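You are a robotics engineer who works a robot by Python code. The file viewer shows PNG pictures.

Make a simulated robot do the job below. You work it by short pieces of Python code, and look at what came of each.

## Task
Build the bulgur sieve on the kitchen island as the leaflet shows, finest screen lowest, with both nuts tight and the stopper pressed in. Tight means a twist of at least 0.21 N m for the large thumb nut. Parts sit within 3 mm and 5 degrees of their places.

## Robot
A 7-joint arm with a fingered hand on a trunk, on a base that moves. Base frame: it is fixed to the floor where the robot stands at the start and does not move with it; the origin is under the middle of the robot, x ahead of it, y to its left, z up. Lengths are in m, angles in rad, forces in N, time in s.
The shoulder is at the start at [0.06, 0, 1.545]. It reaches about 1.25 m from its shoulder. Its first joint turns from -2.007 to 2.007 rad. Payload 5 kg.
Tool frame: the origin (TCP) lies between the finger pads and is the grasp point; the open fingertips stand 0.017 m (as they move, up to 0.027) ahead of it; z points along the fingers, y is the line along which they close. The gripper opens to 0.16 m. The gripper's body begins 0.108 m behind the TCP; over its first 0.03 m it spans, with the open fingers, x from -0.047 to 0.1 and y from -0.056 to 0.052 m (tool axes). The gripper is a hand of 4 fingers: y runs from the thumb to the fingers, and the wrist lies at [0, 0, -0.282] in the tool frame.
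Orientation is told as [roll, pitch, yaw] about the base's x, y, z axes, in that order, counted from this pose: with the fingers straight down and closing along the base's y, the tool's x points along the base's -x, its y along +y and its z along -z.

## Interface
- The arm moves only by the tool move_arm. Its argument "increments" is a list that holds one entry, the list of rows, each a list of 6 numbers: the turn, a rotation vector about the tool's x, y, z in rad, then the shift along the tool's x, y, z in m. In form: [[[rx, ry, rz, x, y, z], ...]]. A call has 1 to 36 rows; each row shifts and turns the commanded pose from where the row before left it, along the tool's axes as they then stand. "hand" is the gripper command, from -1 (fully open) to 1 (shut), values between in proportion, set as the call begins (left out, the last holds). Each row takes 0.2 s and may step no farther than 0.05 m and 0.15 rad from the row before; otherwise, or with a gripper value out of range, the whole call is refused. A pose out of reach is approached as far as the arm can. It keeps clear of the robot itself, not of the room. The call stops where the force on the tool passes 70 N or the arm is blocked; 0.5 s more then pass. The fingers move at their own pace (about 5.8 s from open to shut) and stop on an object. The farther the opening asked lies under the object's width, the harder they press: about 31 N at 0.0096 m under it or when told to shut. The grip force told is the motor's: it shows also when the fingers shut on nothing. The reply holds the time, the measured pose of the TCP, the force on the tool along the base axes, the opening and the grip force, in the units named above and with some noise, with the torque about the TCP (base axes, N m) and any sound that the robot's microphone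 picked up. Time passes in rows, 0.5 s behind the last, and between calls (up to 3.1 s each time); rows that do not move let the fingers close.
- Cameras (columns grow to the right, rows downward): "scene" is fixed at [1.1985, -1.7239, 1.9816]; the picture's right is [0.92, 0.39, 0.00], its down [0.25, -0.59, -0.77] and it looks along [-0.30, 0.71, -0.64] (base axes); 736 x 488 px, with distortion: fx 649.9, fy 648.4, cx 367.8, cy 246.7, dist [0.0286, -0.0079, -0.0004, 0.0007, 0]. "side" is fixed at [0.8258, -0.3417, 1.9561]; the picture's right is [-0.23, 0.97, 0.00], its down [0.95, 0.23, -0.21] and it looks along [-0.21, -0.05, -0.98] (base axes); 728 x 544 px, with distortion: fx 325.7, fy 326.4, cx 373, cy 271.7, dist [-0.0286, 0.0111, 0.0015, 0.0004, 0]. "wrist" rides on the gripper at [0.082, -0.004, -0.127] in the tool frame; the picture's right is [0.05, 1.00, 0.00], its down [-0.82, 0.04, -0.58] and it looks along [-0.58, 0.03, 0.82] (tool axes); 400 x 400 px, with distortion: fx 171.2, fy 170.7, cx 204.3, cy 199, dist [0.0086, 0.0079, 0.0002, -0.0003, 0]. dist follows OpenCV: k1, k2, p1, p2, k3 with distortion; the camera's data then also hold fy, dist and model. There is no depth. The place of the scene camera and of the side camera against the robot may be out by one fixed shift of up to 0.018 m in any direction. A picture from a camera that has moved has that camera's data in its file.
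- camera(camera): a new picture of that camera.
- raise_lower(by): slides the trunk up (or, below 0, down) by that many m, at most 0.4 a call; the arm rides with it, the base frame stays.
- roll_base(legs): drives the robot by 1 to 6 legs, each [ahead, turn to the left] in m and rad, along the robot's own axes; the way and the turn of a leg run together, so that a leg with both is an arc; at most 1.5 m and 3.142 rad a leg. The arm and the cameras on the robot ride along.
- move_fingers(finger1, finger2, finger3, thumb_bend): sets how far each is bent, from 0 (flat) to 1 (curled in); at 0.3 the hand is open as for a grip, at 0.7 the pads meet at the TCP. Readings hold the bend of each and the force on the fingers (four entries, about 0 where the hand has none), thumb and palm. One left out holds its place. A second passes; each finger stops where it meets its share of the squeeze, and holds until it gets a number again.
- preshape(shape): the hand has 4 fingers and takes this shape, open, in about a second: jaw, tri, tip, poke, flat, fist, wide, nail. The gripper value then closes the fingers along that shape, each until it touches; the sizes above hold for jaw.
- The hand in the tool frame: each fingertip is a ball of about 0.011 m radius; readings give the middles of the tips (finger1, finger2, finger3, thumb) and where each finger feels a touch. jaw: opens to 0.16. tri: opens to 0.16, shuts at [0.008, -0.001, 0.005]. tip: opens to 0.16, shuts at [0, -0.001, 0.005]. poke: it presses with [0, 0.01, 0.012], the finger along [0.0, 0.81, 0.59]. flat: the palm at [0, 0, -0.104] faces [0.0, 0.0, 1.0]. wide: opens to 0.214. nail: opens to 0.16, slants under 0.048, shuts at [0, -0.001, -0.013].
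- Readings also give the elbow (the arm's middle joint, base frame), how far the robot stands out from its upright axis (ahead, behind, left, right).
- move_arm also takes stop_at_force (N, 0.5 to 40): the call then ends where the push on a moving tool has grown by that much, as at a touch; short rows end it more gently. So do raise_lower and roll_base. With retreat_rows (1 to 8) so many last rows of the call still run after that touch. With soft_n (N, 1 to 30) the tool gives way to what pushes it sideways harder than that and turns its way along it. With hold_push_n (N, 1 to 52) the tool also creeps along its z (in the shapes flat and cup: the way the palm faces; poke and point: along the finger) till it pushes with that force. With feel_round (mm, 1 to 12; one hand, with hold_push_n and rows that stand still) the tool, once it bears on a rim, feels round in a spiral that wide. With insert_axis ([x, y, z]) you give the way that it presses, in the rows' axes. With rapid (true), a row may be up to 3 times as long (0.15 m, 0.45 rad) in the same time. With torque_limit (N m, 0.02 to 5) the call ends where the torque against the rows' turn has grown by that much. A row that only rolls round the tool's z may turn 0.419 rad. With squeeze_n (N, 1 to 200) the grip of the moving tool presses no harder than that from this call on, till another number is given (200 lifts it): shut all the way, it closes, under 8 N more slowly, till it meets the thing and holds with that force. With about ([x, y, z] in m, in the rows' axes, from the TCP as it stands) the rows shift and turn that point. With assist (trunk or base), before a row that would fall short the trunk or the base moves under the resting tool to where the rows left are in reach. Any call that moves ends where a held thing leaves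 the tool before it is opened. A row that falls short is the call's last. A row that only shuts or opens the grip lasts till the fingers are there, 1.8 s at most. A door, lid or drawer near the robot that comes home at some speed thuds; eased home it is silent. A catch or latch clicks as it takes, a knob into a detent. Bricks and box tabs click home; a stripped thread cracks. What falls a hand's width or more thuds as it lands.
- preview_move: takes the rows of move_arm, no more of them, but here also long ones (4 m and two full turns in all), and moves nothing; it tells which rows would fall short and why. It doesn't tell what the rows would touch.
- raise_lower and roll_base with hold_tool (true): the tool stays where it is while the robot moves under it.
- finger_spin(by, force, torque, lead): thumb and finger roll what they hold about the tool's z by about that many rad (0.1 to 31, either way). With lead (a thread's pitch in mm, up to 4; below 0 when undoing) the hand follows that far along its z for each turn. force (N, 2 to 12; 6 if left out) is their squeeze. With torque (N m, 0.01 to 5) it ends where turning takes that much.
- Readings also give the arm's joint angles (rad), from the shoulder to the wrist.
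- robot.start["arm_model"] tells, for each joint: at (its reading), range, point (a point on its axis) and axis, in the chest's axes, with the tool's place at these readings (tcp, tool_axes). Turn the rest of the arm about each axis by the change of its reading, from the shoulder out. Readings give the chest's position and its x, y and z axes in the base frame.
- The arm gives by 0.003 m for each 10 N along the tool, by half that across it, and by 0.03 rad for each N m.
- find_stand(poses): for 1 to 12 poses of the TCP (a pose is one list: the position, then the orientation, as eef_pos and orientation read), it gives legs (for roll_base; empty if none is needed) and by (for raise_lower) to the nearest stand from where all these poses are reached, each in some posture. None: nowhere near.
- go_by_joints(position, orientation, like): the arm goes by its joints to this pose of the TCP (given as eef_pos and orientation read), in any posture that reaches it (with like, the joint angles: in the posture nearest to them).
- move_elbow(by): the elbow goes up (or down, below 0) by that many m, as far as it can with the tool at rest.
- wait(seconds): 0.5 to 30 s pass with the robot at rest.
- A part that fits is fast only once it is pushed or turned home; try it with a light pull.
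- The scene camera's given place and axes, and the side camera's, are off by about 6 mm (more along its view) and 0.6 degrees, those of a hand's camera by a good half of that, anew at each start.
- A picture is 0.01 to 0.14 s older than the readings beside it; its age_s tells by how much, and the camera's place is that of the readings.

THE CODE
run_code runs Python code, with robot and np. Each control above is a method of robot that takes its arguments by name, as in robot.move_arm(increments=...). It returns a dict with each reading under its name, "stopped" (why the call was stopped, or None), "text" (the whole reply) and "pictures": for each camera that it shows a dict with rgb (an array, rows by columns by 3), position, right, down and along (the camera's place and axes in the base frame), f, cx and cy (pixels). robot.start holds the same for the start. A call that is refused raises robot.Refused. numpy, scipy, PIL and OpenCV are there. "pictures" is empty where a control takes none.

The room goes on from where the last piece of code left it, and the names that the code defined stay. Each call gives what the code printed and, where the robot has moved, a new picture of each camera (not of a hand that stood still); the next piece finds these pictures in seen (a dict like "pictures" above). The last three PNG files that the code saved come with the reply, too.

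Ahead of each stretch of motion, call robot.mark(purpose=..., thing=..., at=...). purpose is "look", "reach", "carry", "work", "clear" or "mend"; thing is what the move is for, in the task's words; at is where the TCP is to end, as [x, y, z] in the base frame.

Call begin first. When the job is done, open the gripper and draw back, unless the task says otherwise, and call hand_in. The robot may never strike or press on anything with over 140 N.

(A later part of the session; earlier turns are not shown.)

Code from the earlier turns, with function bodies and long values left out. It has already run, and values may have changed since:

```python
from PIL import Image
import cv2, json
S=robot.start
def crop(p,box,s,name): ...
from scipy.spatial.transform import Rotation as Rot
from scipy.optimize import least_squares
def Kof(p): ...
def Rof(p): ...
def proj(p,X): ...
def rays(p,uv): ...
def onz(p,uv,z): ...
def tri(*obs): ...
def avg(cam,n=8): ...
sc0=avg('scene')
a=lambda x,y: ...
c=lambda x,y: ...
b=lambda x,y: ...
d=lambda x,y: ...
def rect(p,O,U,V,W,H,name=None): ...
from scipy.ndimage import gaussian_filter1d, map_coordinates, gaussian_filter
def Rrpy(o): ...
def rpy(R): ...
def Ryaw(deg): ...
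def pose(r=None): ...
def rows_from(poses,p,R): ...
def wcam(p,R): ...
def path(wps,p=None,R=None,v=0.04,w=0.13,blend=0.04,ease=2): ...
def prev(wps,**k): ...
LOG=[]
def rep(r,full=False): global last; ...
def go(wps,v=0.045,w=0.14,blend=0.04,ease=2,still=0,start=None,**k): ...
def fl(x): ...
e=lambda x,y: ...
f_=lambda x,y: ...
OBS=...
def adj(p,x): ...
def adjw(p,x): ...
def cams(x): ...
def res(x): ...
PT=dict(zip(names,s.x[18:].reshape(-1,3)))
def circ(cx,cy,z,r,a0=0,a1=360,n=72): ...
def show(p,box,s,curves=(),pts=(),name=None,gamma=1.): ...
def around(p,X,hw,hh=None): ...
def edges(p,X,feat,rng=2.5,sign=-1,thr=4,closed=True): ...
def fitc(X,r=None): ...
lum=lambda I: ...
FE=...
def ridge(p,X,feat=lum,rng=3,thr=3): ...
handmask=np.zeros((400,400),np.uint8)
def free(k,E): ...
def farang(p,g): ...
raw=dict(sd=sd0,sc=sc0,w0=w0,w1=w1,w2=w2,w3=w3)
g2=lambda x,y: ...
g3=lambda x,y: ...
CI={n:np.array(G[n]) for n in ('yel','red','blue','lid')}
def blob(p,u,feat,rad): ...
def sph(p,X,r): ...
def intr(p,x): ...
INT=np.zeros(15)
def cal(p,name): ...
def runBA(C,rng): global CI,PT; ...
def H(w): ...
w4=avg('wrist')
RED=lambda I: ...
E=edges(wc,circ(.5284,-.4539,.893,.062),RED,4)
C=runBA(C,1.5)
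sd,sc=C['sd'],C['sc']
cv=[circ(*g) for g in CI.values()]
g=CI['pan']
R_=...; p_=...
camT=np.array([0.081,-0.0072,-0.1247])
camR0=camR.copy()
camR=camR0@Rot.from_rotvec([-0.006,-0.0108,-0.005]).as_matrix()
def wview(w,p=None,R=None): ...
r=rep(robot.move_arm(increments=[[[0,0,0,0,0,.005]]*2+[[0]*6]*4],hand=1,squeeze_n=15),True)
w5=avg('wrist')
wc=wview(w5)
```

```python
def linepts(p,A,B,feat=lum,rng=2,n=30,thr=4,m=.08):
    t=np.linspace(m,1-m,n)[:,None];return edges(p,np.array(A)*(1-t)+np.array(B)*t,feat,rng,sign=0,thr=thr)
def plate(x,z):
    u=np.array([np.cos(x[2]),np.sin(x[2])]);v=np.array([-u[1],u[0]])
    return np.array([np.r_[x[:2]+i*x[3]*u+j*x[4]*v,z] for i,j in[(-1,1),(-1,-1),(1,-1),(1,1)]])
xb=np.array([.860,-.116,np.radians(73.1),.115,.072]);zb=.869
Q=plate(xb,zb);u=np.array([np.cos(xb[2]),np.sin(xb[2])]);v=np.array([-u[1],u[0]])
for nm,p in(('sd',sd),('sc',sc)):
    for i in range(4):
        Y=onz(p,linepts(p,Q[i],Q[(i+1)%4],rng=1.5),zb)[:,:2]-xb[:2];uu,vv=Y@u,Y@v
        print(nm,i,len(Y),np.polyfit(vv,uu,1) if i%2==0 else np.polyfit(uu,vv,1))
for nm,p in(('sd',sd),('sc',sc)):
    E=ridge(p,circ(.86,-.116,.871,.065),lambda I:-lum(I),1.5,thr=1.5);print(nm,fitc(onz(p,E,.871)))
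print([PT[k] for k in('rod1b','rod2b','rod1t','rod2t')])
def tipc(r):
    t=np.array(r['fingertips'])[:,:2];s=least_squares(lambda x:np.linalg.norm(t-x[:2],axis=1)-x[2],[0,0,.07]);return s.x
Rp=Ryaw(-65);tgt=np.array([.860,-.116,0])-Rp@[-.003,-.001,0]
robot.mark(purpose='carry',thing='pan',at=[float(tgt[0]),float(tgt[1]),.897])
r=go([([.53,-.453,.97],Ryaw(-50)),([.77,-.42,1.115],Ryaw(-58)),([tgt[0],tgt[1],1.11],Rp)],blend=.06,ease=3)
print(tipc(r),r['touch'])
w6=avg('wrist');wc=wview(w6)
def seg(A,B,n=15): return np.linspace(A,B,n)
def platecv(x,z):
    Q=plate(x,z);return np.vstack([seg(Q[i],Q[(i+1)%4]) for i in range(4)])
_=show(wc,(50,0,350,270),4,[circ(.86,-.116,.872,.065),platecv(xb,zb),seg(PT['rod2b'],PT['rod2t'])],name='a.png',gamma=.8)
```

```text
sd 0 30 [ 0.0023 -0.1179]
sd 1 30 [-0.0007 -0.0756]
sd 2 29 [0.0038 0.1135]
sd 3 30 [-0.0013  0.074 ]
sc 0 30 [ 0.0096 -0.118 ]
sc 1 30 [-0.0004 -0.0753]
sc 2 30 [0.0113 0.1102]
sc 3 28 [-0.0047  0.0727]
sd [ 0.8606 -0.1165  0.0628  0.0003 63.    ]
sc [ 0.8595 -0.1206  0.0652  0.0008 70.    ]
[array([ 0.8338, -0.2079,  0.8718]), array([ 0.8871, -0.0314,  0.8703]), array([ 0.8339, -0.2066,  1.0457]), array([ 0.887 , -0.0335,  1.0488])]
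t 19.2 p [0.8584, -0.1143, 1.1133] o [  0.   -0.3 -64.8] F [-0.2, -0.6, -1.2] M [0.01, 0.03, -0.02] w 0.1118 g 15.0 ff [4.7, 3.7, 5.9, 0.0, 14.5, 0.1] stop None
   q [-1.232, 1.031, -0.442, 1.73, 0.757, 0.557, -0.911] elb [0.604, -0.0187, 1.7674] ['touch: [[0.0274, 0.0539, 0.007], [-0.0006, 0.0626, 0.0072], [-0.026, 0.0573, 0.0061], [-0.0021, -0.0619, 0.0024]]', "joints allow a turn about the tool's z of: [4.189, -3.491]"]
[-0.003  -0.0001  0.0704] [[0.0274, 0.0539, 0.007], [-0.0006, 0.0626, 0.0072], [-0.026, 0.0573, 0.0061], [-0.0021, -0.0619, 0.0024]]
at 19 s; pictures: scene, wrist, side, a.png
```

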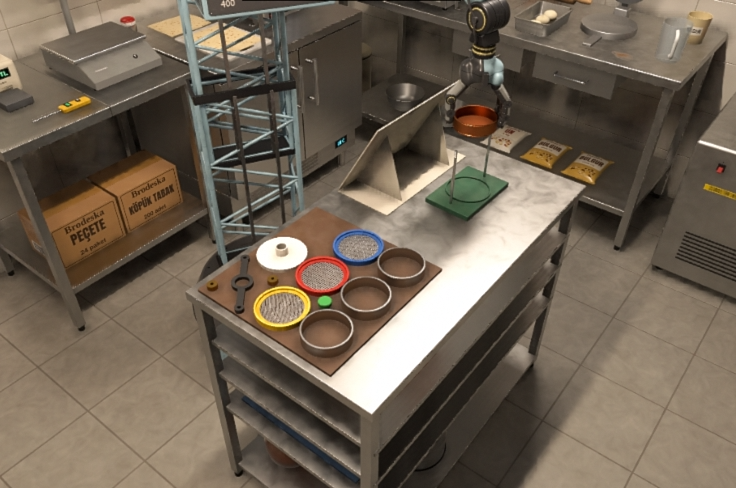

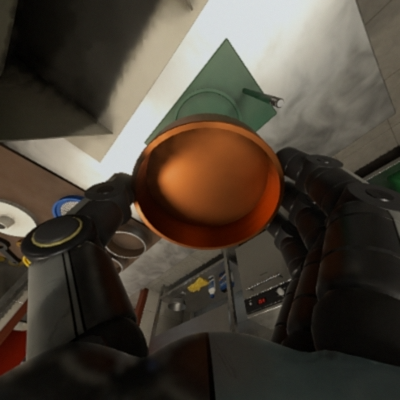

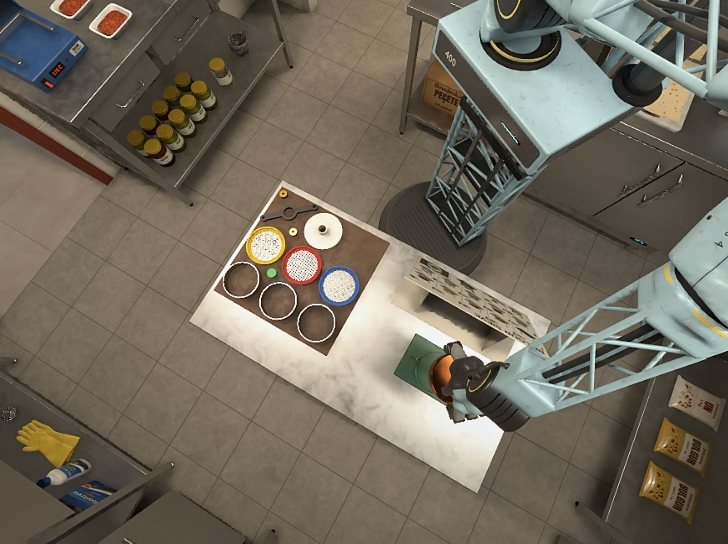

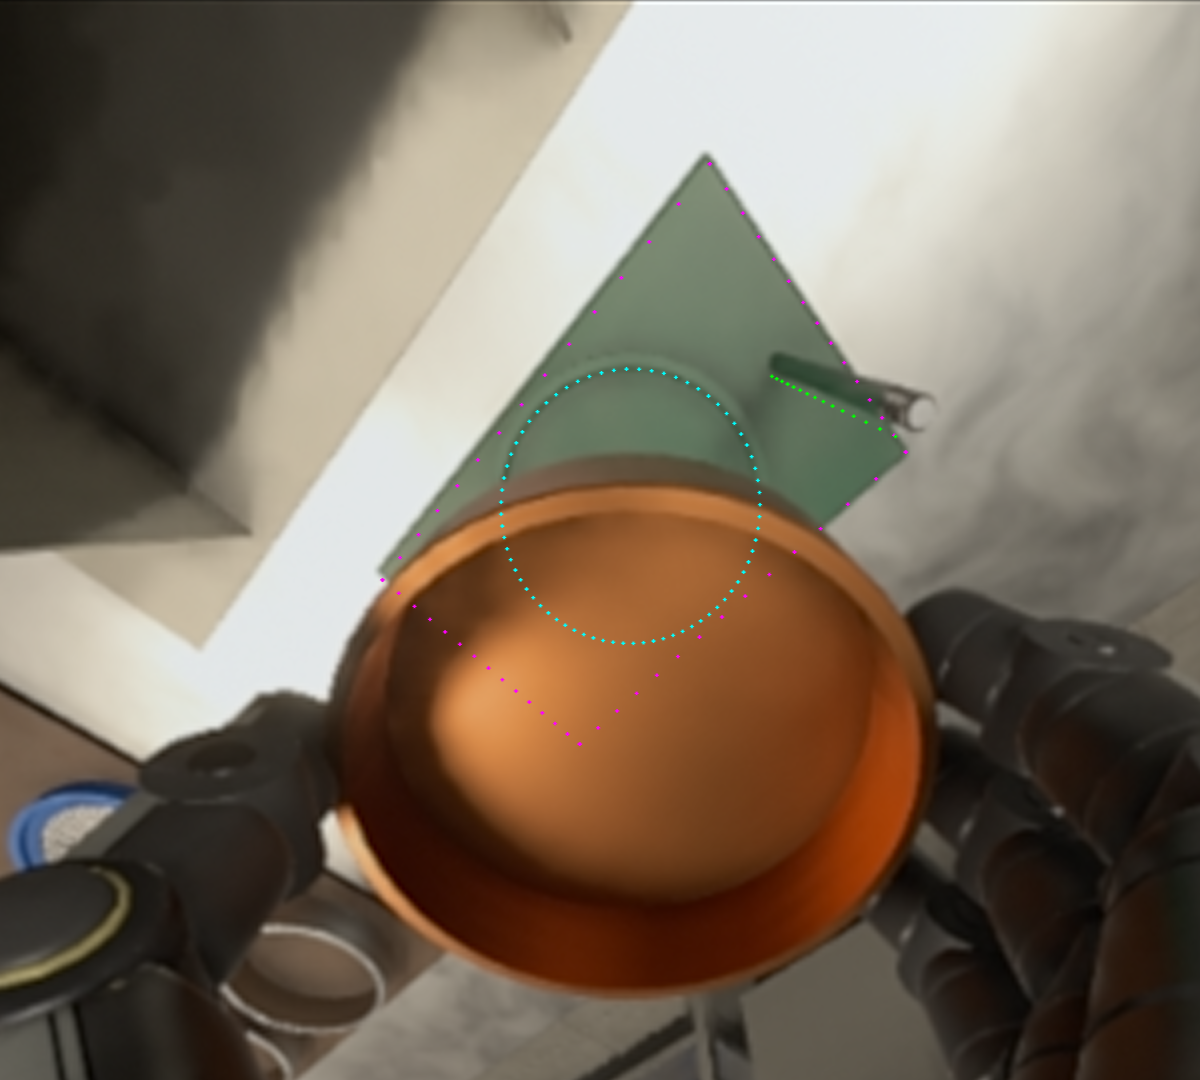

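```python
def cedge(p,uv,nr,rng,thr,sig=6):
    I=p.get('rgbf',p['rgb']).astype(float);ss=np.arange(-rng-1.5,rng+1.51,.1)
    q=uv[:,None,:]+ss[None,:,None]*nr[:,None,:];Hh,W=I.shape[:2]
    Y=I@[.299,.587,.114];chs=[Y,.35*(I[...,0]-Y),.35*(I[...,2]-Y)]
    g=np.sqrt(sum((gaussian_filter1d(map_coordinates(F,[q[...,1],q[...,0]],order=1),sig,order=1,axis=1,mode='nearest')*10)**2 for F in chs))
    k=15+np.argmax(g[:,15:-15],1);i=np.arange(len(uv))
    ok=(g[i,k]>thr)&(k>15)&(k<len(ss)-16)&(q.min((1,2))>1)&(q[...,0].max(1)<W-2)&(q[...,1].max(1)<Hh-2)
    return q[i,k],ok
def mfit(p,model,x0,sig,rngs=(4,2,1.2),thr=3,mask=None,verbose=True):
    """model(x)->list of 3D curves; priors sig about x0"""
    x0=np.array(x0,float);x=x0.copy();sig=np.array(sig,float)
    for rng in rngs:
        UV=[proj(p,X) for X in model(x)];N=[]
        for uv in UV:
            tg=np.gradient(uv,axis=0);nr=np.c_[tg[:,1],-tg[:,0]];N.append(nr/np.linalg.norm(nr,axis=1)[:,None])
        uv=np.vstack(UV);nr=np.vstack(N);E,ok=cedge(p,uv,nr,rng,thr)
        if mask is not None: ok&=mask(E)
        f=lambda y:np.r_[((proj(p,np.vstack(model(x0+y*sig)))-E)*nr).sum(1)[ok]/.3]
        y=(x-x0)/sig
        for it in range(8):
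            r0=f(y);J=np.array([(f(y+1e-3*e_)-r0)/1e-3 for e_ in np.eye(len(y))]).T
            w=1/(1+(r0/(1.5*max(1,rng/1.5)))**2);A=J.T@(J*w[:,None])+np.eye(len(y));y=y-np.linalg.solve(A,J.T@(w*r0)+y)
        x=x0+y*sig
    if verbose: print('fit',x,'sd',(np.sqrt(np.diag(np.linalg.inv(A)))*sig*1000).round(2),'n',ok.sum(),'/',len(ok),'med px',round(np.median(np.abs(r0))*.3,2))
    return x,E[ok]
def body(x,specs):
    Rm=Rot.from_rotvec([x[3],x[4],0]).as_matrix()
    return [circ(0,0,s[1],s[0],*s[2:])@Rm.T+x[:3] for s in specs]
def outside(p,curves,grow=2,hand=True):
    m=handmask.copy() if hand else np.zeros(p['rgb'].shape[:2],np.uint8)
    if len(curves): cv2.fillConvexPoly(m,cv2.convexHull(proj(p,np.vstack(curves)).round().astype(np.int32)),1)
    m=cv2.dilate(m,np.ones((2*grow+1,)*2,np.uint8))
    return lambda E:m[np.clip(E[:,1].round().astype(int),0,m.shape[0]-1),np.clip(E[:,0].round().astype(int),0,m.shape[1]-1)]==0
p_,R_=pose()
panm=lambda x:body(x,[(.062,0),(x[5],0),(x[5],x[6],215,375,30),(.062,x[7],95,135,10)])
xp,E=mfit(wc,panm,np.r_[p_+[0,0,.009],0,0,.058,-.033,-.036],[.005]*3+[.02,.02,.001,.004,.004])
print('in tool',R_.T@(xp[:3]-p_))
def platem(x): 
    Rm=Rot.from_rotvec([0,0,x[3]]).as_matrix();Q=np.array([[i*x[4],j*x[5],0] for i,j in[(-1,1),(-1,-1),(1,-1),(1,1)]])@Rm.T+x[:3]
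    return [seg(Q[i],Q[(i+1)%4],40)[1:-1] for i in range(4)]
xq,E2=mfit(wc,platem,[.860,-.115,.869,np.radians(73),.115,.075],[.005,.005,.005,.01,.0002,.0002],mask=outside(wc,panm(xp)))
_=show(wc,(100,20,310,260),5,panm(xp)+[np.vstack(platem(xq)),circ(xq[0],xq[1],xq[2]+.005,.068)],name='a.png',gamma=.8)
g6=lambda x,y:np.array([50+x/4-.5,y/4-.5])
print('rod2 bottom',onz(wc,g6(778,362),xq[2]),'top',onz(wc,g6(921,412),1.047),onz(wc,g6(921,412),1.052))
sc6=cal(avg('scene'),'scene');sd6=cal(avg('side'),'side')
i1=show(sd6,around(sd6,xp[:3],50,35),10,panm(xp)[:1]);i2=show(sc6,around(sc6,xp[:3],50,35),10,panm(xp)[:1]+body(xp,[(.062,-.036,190,370,20)]))
Image.fromarray(np.vstack([i1,i2])).save('b.png')
```

```text
fit [ 0.8579 -0.1165  1.1212  0.0043  0.0034  0.0584 -0.03   -0.032 ] sd [0.05 0.05 0.1  1.8  1.83 0.05 0.2  0.66] n 140 / 184 med px 0.16
in tool [-0.0018 -0.0014 -0.0079]
fit [ 0.8588 -0.114   0.8689  1.2723  0.115   0.075 ] sd [0.22 0.25 1.16 1.05 0.2  0.2 ] n 79 / 152 med px 0.08
rod2 bottom [[ 0.8867 -0.0256  0.8689]] top [[ 0.8895 -0.0266  1.047 ]] [[ 0.8876 -0.027   1.052 ]]
at 19 s; pictures: a.png, b.png
```

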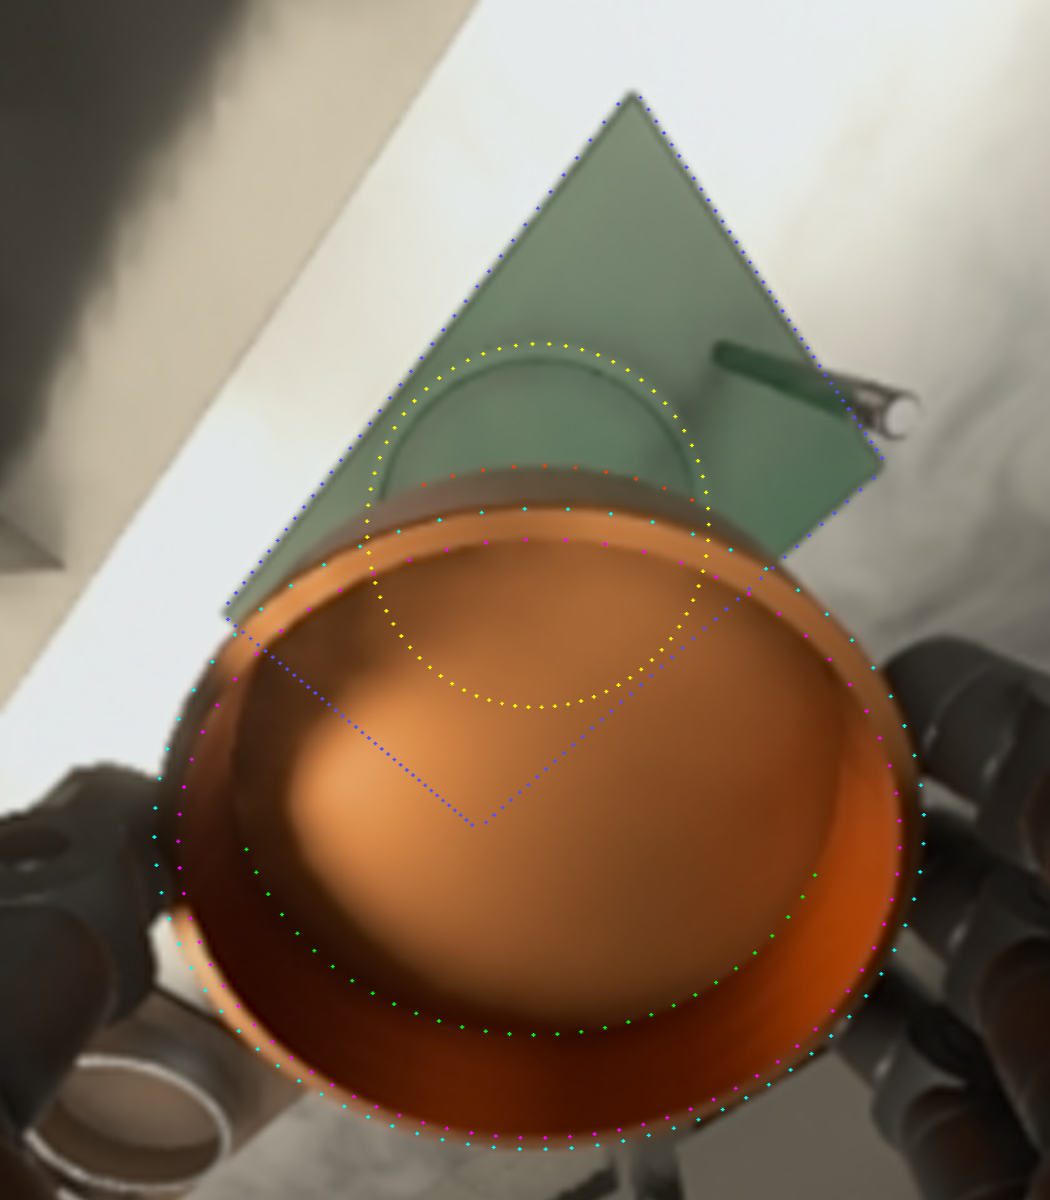

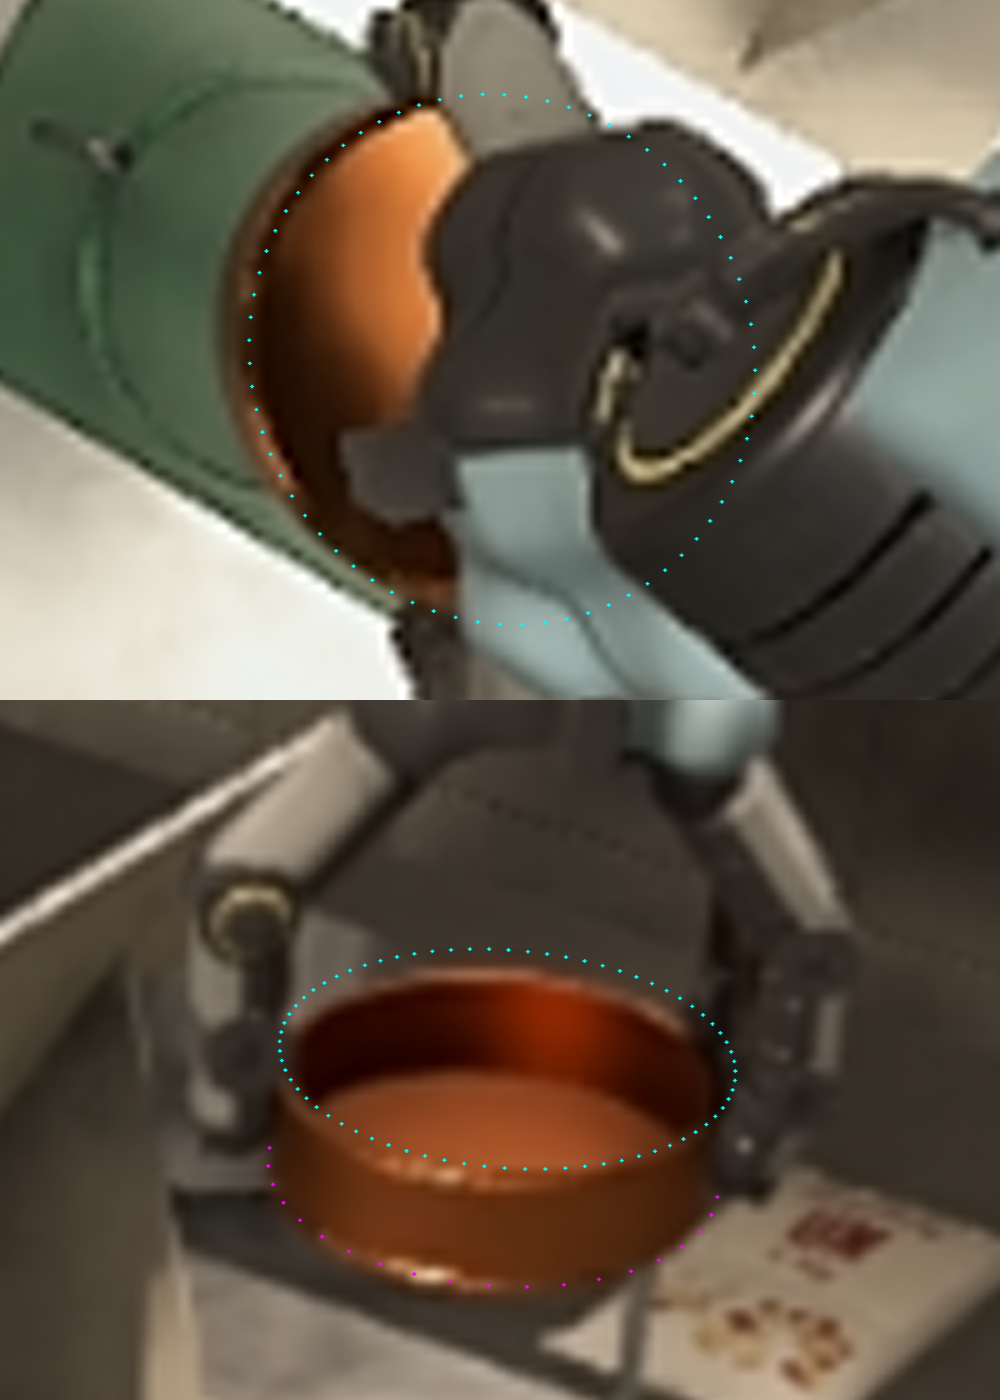

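```python
def shift(ds,R=None,v=.03,ease=2,still=0,blend=.02,**k):
    R=pose()[1] if R is None else R
    ds=np.atleast_2d(np.array(ds,float))
    return go([(d_,R) for d_ in ds],start=(np.zeros(3),R),v=v,ease=ease,still=still,blend=blend,**k)
r=shift([[.001,.002,-.05],[.001,.002,-.203]],Rp,v=.035,ease=3)
print(tipc(r))
w7=avg('wrist');wc=wview(w7);p_,R_=pose()
xp,E=mfit(wc,panm,np.r_[p_+R_@[-.0018,-.0014,-.0079],0,0,.0584,-.030,-.033],[.005]*3+[.02,.02,.001,.004,.004],rngs=(2,1.2))
print('in tool',R_.T@(xp[:3]-p_))
handmask=np.zeros((400,400),np.uint8)
cv2.fillPoly(handmask,[np.array([[0,400],[0,360],[26,340],[22,235],[60,200],[85,180],[115,168],[140,175],[140,215],[115,245],[133,265],[152,340],[285,330],[285,270],[262,225],[275,145],[300,145],[345,160],[400,185],[400,400]])],1)
xq,E2=mfit(wc,platem,[.859,-.114,.869,np.radians(73),.115,.075],[.005,.005,.005,.01,.0002,.0002],mask=outside(wc,panm(xp)))
_=show(wc,(60,20,340,260),4,panm(xp)+[np.vstack(platem(xq)),circ(xq[0],xq[1],xq[2]+.005,.068)],name='a.png',gamma=.7)
sc7=cal(avg('scene'),'scene');sd7=cal(avg('side'),'side')
i1=show(sd7,around(sd7,xp[:3],50,35),10);i2=show(sc7,around(sc7,xp[:3],50,35),10)
Image.fromarray(np.vstack([i1,i2])).save('b.png')
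```

```text
t 21.5 p [0.8599, -0.1114, 0.9075] o [  0.   -0.2 -65. ] F [-0.1, 0.3, -2.5] M [0.03, -0.02, -0.01] w 0.1117 g 15.0 ff [4.6, 3.9, 6.0, 0.1, 14.5, 0.0] stop None
   q [-1.14, 1.374, -0.307, 1.503, 0.846, 0.401, -0.953] elb [0.6642, -0.0356, 1.6032] ['touch: [[0.0269, 0.0542, 0.0074], [-0.0008, 0.0618, 0.0064], [-0.0262, 0.0569, 0.006], [-0.0021, -0.0619, 0.002]]', "joints allow a turn about the tool's z of: [4.189, -3.491]"]
[-0.003  -0.0001  0.0704]
fit [ 0.8593 -0.1136  0.9153  0.0047  0.0031  0.0584 -0.03   -0.0317] sd [0.05 0.05 0.1  1.78 1.75 0.05 0.2  0.65] n 141 / 184 med px 0.16
in tool [-0.0018 -0.0014 -0.0078]
fit [ 0.8627 -0.1158  0.8701  1.2757  0.1151  0.0748] sd [0.13 0.12 0.26 0.73 0.18 0.15] n 79 / 152 med px 0.11
at 22 s; pictures: scene, wrist, side, a.png, b.png
```

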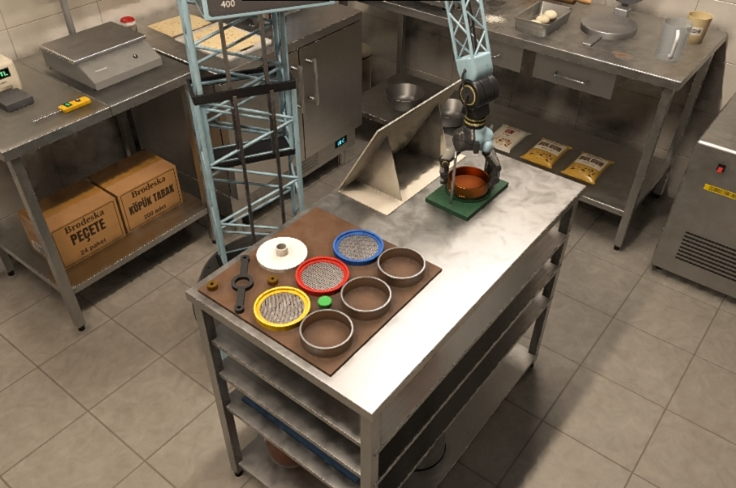

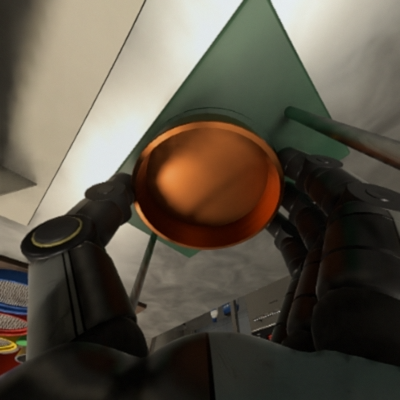

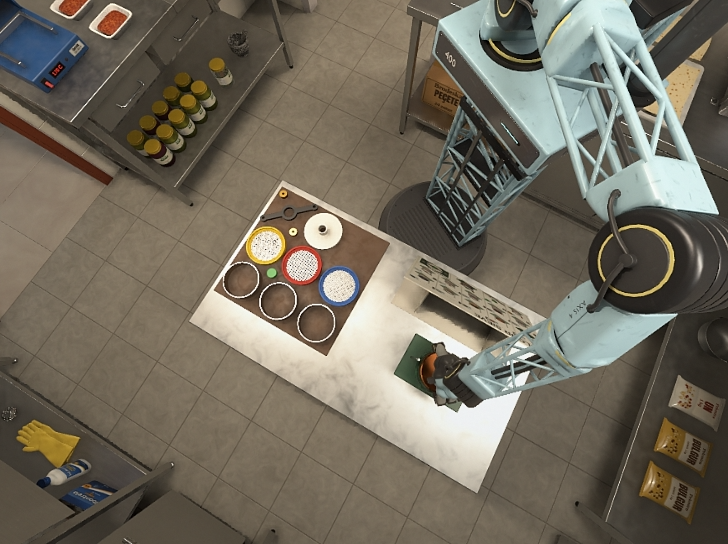

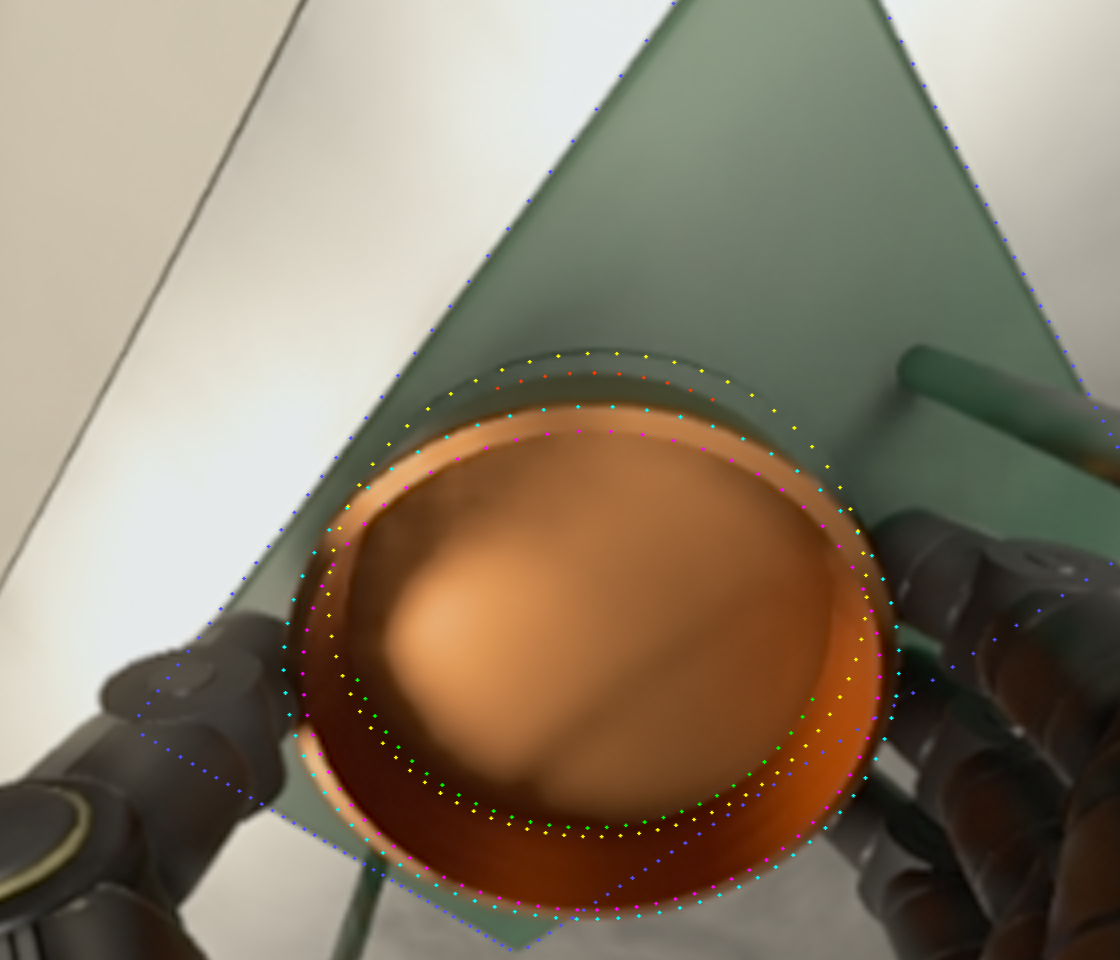

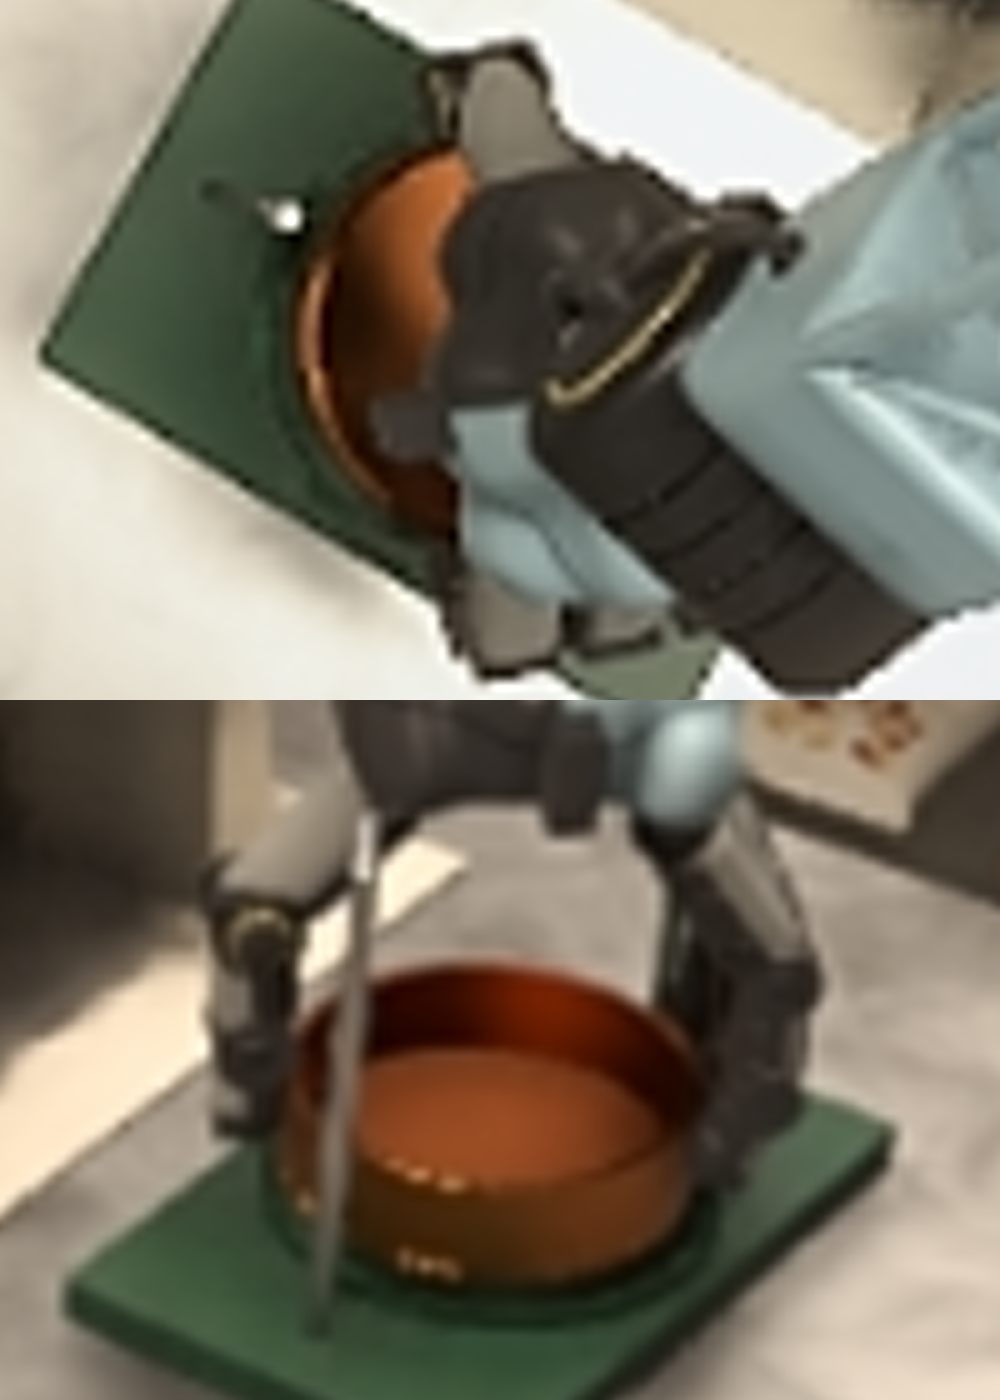

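```python
def Rbase(x): return Rot.from_rotvec([x[4],x[5],0]).as_matrix()@Rot.from_rotvec([0,0,x[3]]).as_matrix()
def rodsil(p,A,B,r,n=20):
    ax=(B-A)/np.linalg.norm(B-A);s=np.cross(ax,A-p['position']);s/=np.linalg.norm(s)
    return [seg(A+r*s,B+r*s,n),seg(A-r*s,B-r*s,n)]
def basem(p,z0=.01,z1=.14):
    def m(x):
        Rm=Rbase(x);Q=np.array([[i*x[6],j*x[7],0] for i,j in[(-1,1),(-1,-1),(1,-1),(1,1)]])@Rm.T+x[:3]
        o=[seg(Q[i],Q[(i+1)%4],50)[1:-1] for i in range(4)]
        for sg in(-1,1): o+=rodsil(p,x[:3]+Rm@[sg*x[8],0,z0],x[:3]+Rm@[sg*x[8],0,z1],x[9])
        return o
    return m
xB,E2=mfit(wc,basem(wc),[.8627,-.1158,.870,1.2757,0,0,.115,.075,.092,.004],[.005,.005,.005,.01,.02,.02,.0005,.0005,.002,.001],mask=outside(wc,panm(xp)))
print('pan in base',Rbase(xB).T@(xp[:3]-xB[:3]))
wc6=wview(w6,*pose(LOG[-2]))
xp6,_=mfit(wc6,panm,[0.8579,-0.1165,1.1212,0,0,.0584,-.030,-.033],[.005]*3+[.02,.02,.001,.004,.004],rngs=(2,1.2))
xB6,E6=mfit(wc6,basem(wc6),[.8588,-.114,.869,1.273,0,0,*xB[6:]],[.005,.005,.005,.01,.02,.02,.0003,.0003,.0002,.0005],mask=outside(wc6,panm(xp6)))
print('pan in base',Rbase(xB6).T@(xp6[:3]-xB6[:3]))
_=show(wc,(60,0,400,320),3.5,[np.vstack(basem(wc)(xB)),circ(xB[0],xB[1],xB[2],.0685)],[E2],name='a.png',gamma=.7)
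# scene: lateral offset of pan against seat
sc0c=cal(sc0,'scene')
seatm=lambda x:body(np.r_[x[:3],0,0],[(.068,0,200,365,30),(.068,x[3],225,340,20),(.0635,0,45,160,20),(.0635,x[3],30,175,25)])
xs,E=mfit(sc0c,seatm,[.860,-.117,.868,.005],[.004,.004,.003,.002],rngs=(1,.8))
pm2=lambda x:body(np.r_[x[:3],0,0],[(.062,-x[3],205,360,30),(.0584,0,20,185,30),(.0584,-x[3]+.003,50,155,20)])
xs2,E=mfit(sc7,pm2,[.858,-.115,.913,.033],[.004,.004,.003,.002],rngs=(1.5,.8))
print('scene lateral seat-pan',(xs[:2]-xs2[:2])@[.978,.208],'wrist says',(xB[:2]-xp[:2])@[.978,.208])
i1=show(sc0c,around(sc7,xp[:3],50,35),10,seatm(xs));i2=show(sc7,around(sc7,xp[:3],50,35),10,pm2(xs2))
Image.fromarray(np.vstack([i1,i2])).save('b.png')
```

```text
fit [ 0.8628 -0.1163  0.8708  1.2765  0.0089  0.0076  0.115   0.0749  0.0924  0.0039] sd [0.17 0.28 0.59 0.57 0.93 1.37 0.41 0.28 0.35 0.03] n 143 / 272 med px 0.09
pan in base [0.0019 0.0046 0.0444]
fit [ 0.8579 -0.1165  1.1211  0.0042  0.0039  0.0584 -0.03   -0.0319] sd [0.05 0.05 0.1  1.8  1.83 0.05 0.2  0.66] n 139 / 184 med px 0.17
fit [ 0.8586 -0.1144  0.869   1.2719  0.0083 -0.0015  0.1152  0.0749  0.0923  0.0037] sd [ 0.3   0.22  1.76  1.11  2.8  10.84  0.22  0.28  0.18  0.08] n 138 / 272 med px 0.07
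pan in base [-0.0001  0.0003  0.2522]
fit [ 0.8589 -0.1169  0.8665  0.0074] sd [0.55 2.32 1.63 0.28] n 84 / 95 med px 0.13
fit [ 0.855  -0.1125  0.9092  0.0325] sd [0.59 2.63 1.69 0.37] n 71 / 80 med px 0.18
scene lateral seat-pan 0.0028625293406762155 wrist says 0.0028522707202656397
at 22 s; pictures: a.png, b.png
```

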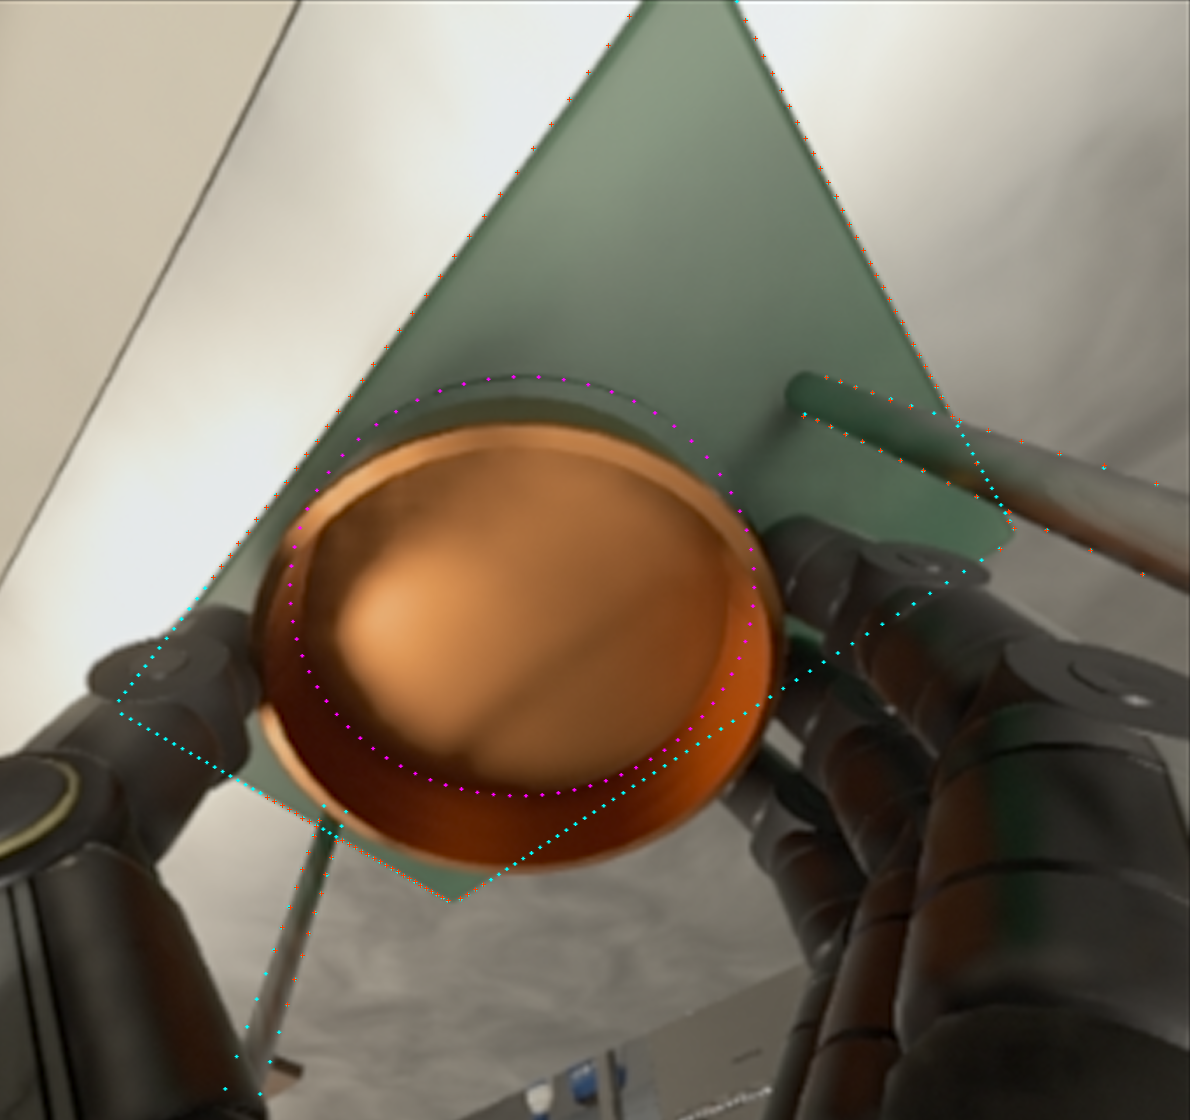

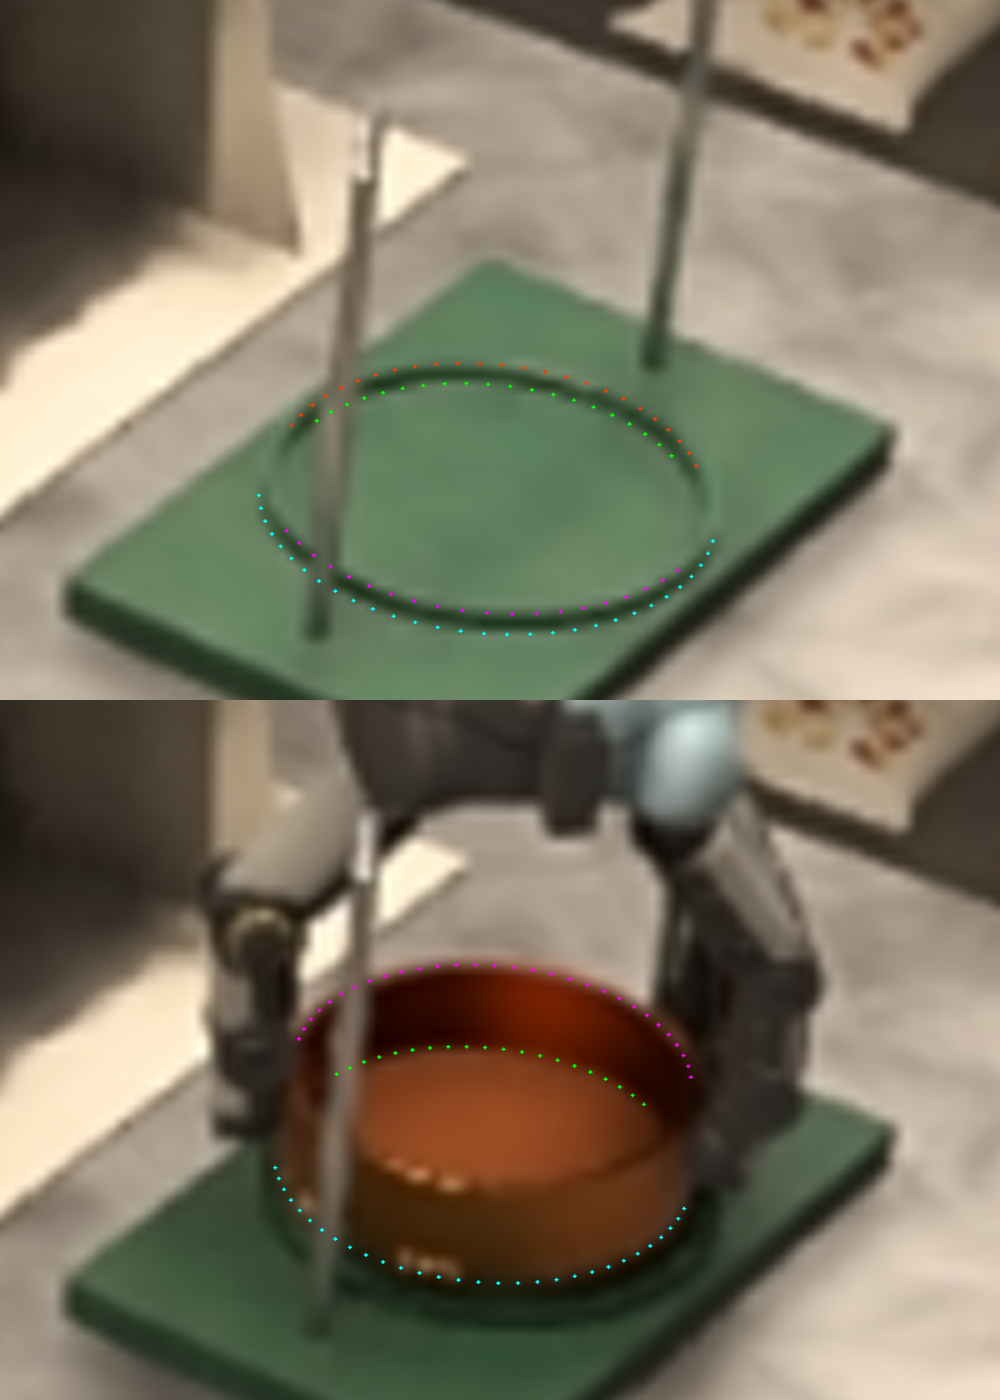

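```python
p_,R_=pose()
Rt=Rot.from_rotvec([.0085,.0055,0]).as_matrix()
camR=camR@R_.T@Rt@R_
xp,E=mfit(wview(w7),panm,xp,[.005]*3+[.02,.02,.001,.004,.004],rngs=(3,2,1.2));print('in tool',R_.T@(xp[:3]-p_))
def rowsw(ds,R): return [[0.,0.,0.]+fl(R.T@np.array(d_,float)) for d_ in ds]
r=rep(robot.move_arm(increments=[rowsw([[.0037,-.0029,-.002],[0,0,-.002]]+[[0,0,-.0015]]*8,Rp)],stop_at_force=4))
w8=avg('wrist');wc=wview(w8);p_,R_=pose()
xp,E=mfit(wc,panm,np.r_[p_+R_@[-.0018,-.0014,-.0079],0,0,.0584,-.030,-.033],[.005]*3+[.02,.02,.001,.004,.004],rngs=(3,2,1.2))
print('in tool',R_.T@(xp[:3]-p_),tipc(r))
BD=[.115,.0749,.0924,.0039];BS=[.005,.005,.005,.01,.005,.005,.0002,.0002,.0002,.0003]
xB,E2=mfit(wc,basem(wc),[.862,-.1165,.870,1.2757,0,0]+BD,BS,mask=outside(wc,panm(xp)))
print('pan in base',Rbase(xB).T@(xp[:3]-xB[:3]))
```

```text
fit [ 0.86   -0.1146  0.9161 -0.0039 -0.0023  0.0584 -0.03   -0.0317] sd [0.05 0.05 0.1  1.76 1.74 0.05 0.2  0.65] n 143 / 184 med px 0.15
in tool [-0.0029 -0.0013 -0.0086]
t 23.4 p [0.8645, -0.1157, 0.9003] o [  0.   -0.3 -65.3] F [-1.1, 0.3, -2.0] M [0.0, 0.01, -0.05] w 0.1111 g 14.8 ff [4.8, 4.4, 6.2, 0.0, 15.1, 0.0] stop stopped in row 7: the force on the tool changed by as much as was asked; the commanded pose now lies on the row's line, as far along as the tool got
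   q [-1.129, 1.389, -0.307, 1.48, 0.84, 0.405, -0.948] elb [0.6657, -0.0394, 1.5932] ['touch: [[0.0261, 0.0539, 0.0059], [-0.0013, 0.0617, 0.0066], [-0.0264, 0.0575, 0.0052], [-0.0016, -0.0624, 0.0022]]', "joints allow a turn about the tool's z of: [4.189, -3.491]", "stopped in row 7: the force on the tool changed by as much as was asked; the commanded pose now lies on the row's line, as far along as the tool got"]
fit [ 0.8644 -0.1188  0.9091 -0.0067 -0.0026  0.0583 -0.0297 -0.0585] sd [0.05 0.05 0.1  1.73 1.68 0.05 0.18 1.15] n 146 / 184 med px 0.16
in tool [-0.0028 -0.0014 -0.0088] [-0.0022 -0.0002  0.0703]
fit [ 0.864  -0.1178  0.8718  1.2733 -0.0012  0.002   0.115   0.0749  0.0924  0.0039] sd [0.08 0.1  0.23 0.53 0.78 1.22 0.15 0.11 0.14 0.03] n 139 / 272 med px 0.09
pan in base [-0.0009 -0.0006  0.0373]
at 23 s; pictures: scene, wrist, side
```

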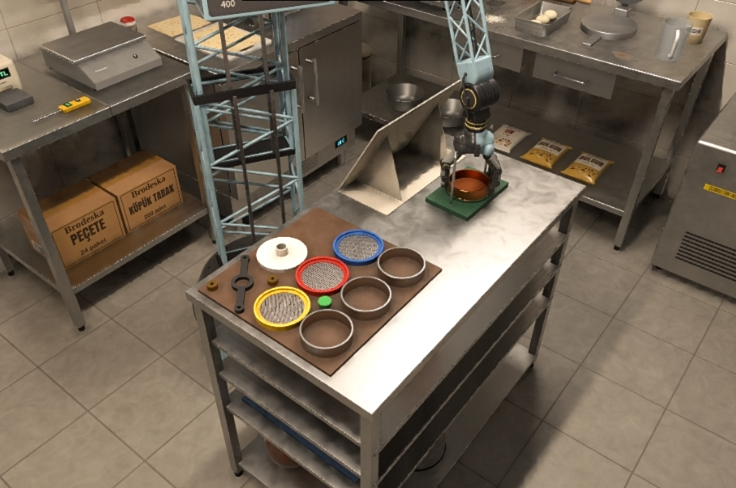

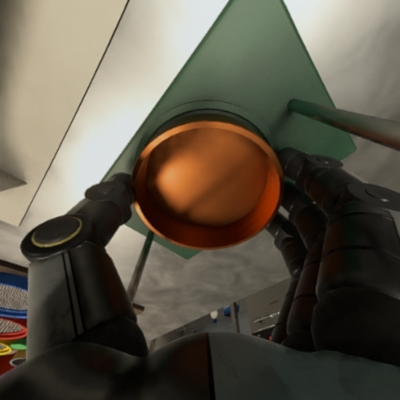

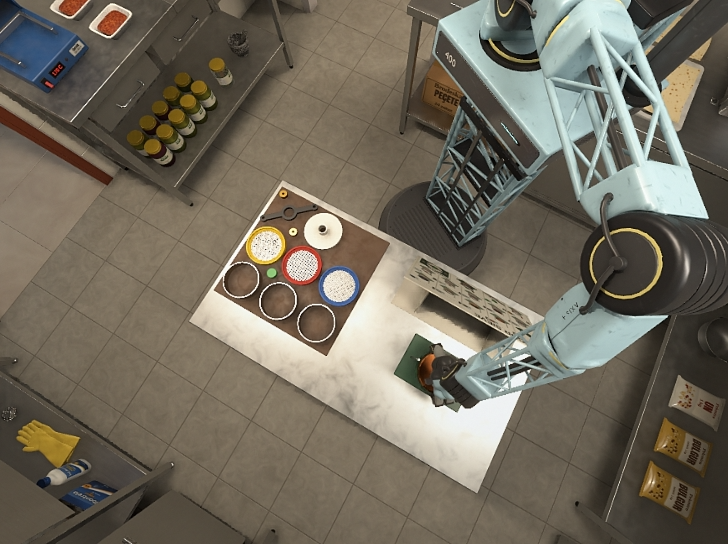

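```python
r=rep(robot.move_arm(increments=[rowsw([[-.0004,.0009,-.0003]]+[[0,0,-.0012]]*6+[[0,0,0]]*2,Rp)],stop_at_force=7))
w8=avg('wrist');wc=wview(w8);p_,R_=pose()
panm=lambda x:body(x,[(.062,0),(x[5],0),(x[5],x[6],215,375,30)])
xp,E=mfit(wc,panm,np.r_[p_+R_@[-.0028,-.0014,-.0088],0,0,.0584,-.030],[.005]*3+[.02,.02,.001,.004],rngs=(3,2,1.2))
print('in tool',R_.T@(xp[:3]-p_),tipc(r))
xB,E2=mfit(wc,basem(wc),[.863,-.1165,.871,1.2757,0,0]+BD,BS,mask=outside(wc,panm(xp)))
print('pan in base',Rbase(xB).T@(xp[:3]-xB[:3]))
_=show(wc,(100,70,310,260),5,[],name='a.png',gamma=.6)
sc7=cal(avg('scene'),'scene');_=show(sc7,around(sc7,xp[:3],50,35),10,name='b.png',gamma=.7)
```

```text
t 25.2 p [0.8631, -0.114, 0.8991] o [ -0.1  -0.2 -65.3] F [1.3, 0.2, -0.5] M [0.02, 0.06, 0.02] w 0.1108 g 15.3 ff [5.0, 4.5, 5.9, 0.1, 14.9, 0.1] stop stopped in row 7: the force on the tool changed by as much as was asked; the commanded pose now lies on the row's line, as far along as the tool got
   q [-1.129, 1.393, -0.307, 1.475, 0.834, 0.408, -0.942] elb [0.6638, -0.0376, 1.592] ['touch: [[0.0267, 0.0539, 0.0053], [-0.001, 0.0632, 0.0074], [-0.0262, 0.0568, 0.0053], [-0.0021, -0.0623, 0.0021]]', "joints allow a turn about the tool's z of: [4.189, -3.491]", "stopped in row 7: the force on the tool changed by as much as was asked; the commanded pose now lies on the row's line, as far along as the tool got"]
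fit [ 0.8631 -0.1173  0.9079 -0.0004  0.0025  0.0584 -0.0302] sd [0.05 0.05 0.1  1.74 1.64 0.05 0.18] n 137 / 174 med px 0.18
in tool [-0.0031 -0.0014 -0.0088] [-0.0039 -0.0004  0.0701]
fit [ 0.8623 -0.1164  0.8721  1.2735 -0.0006  0.0017  0.115   0.0749  0.0924  0.0039] sd [0.08 0.1  0.23 0.55 0.81 1.29 0.15 0.11 0.14 0.03] n 135 / 272 med px 0.09
pan in base [-0.0008 -0.0009  0.0358]
at 25 s; pictures: scene, wrist, side, a.png, b.png
```

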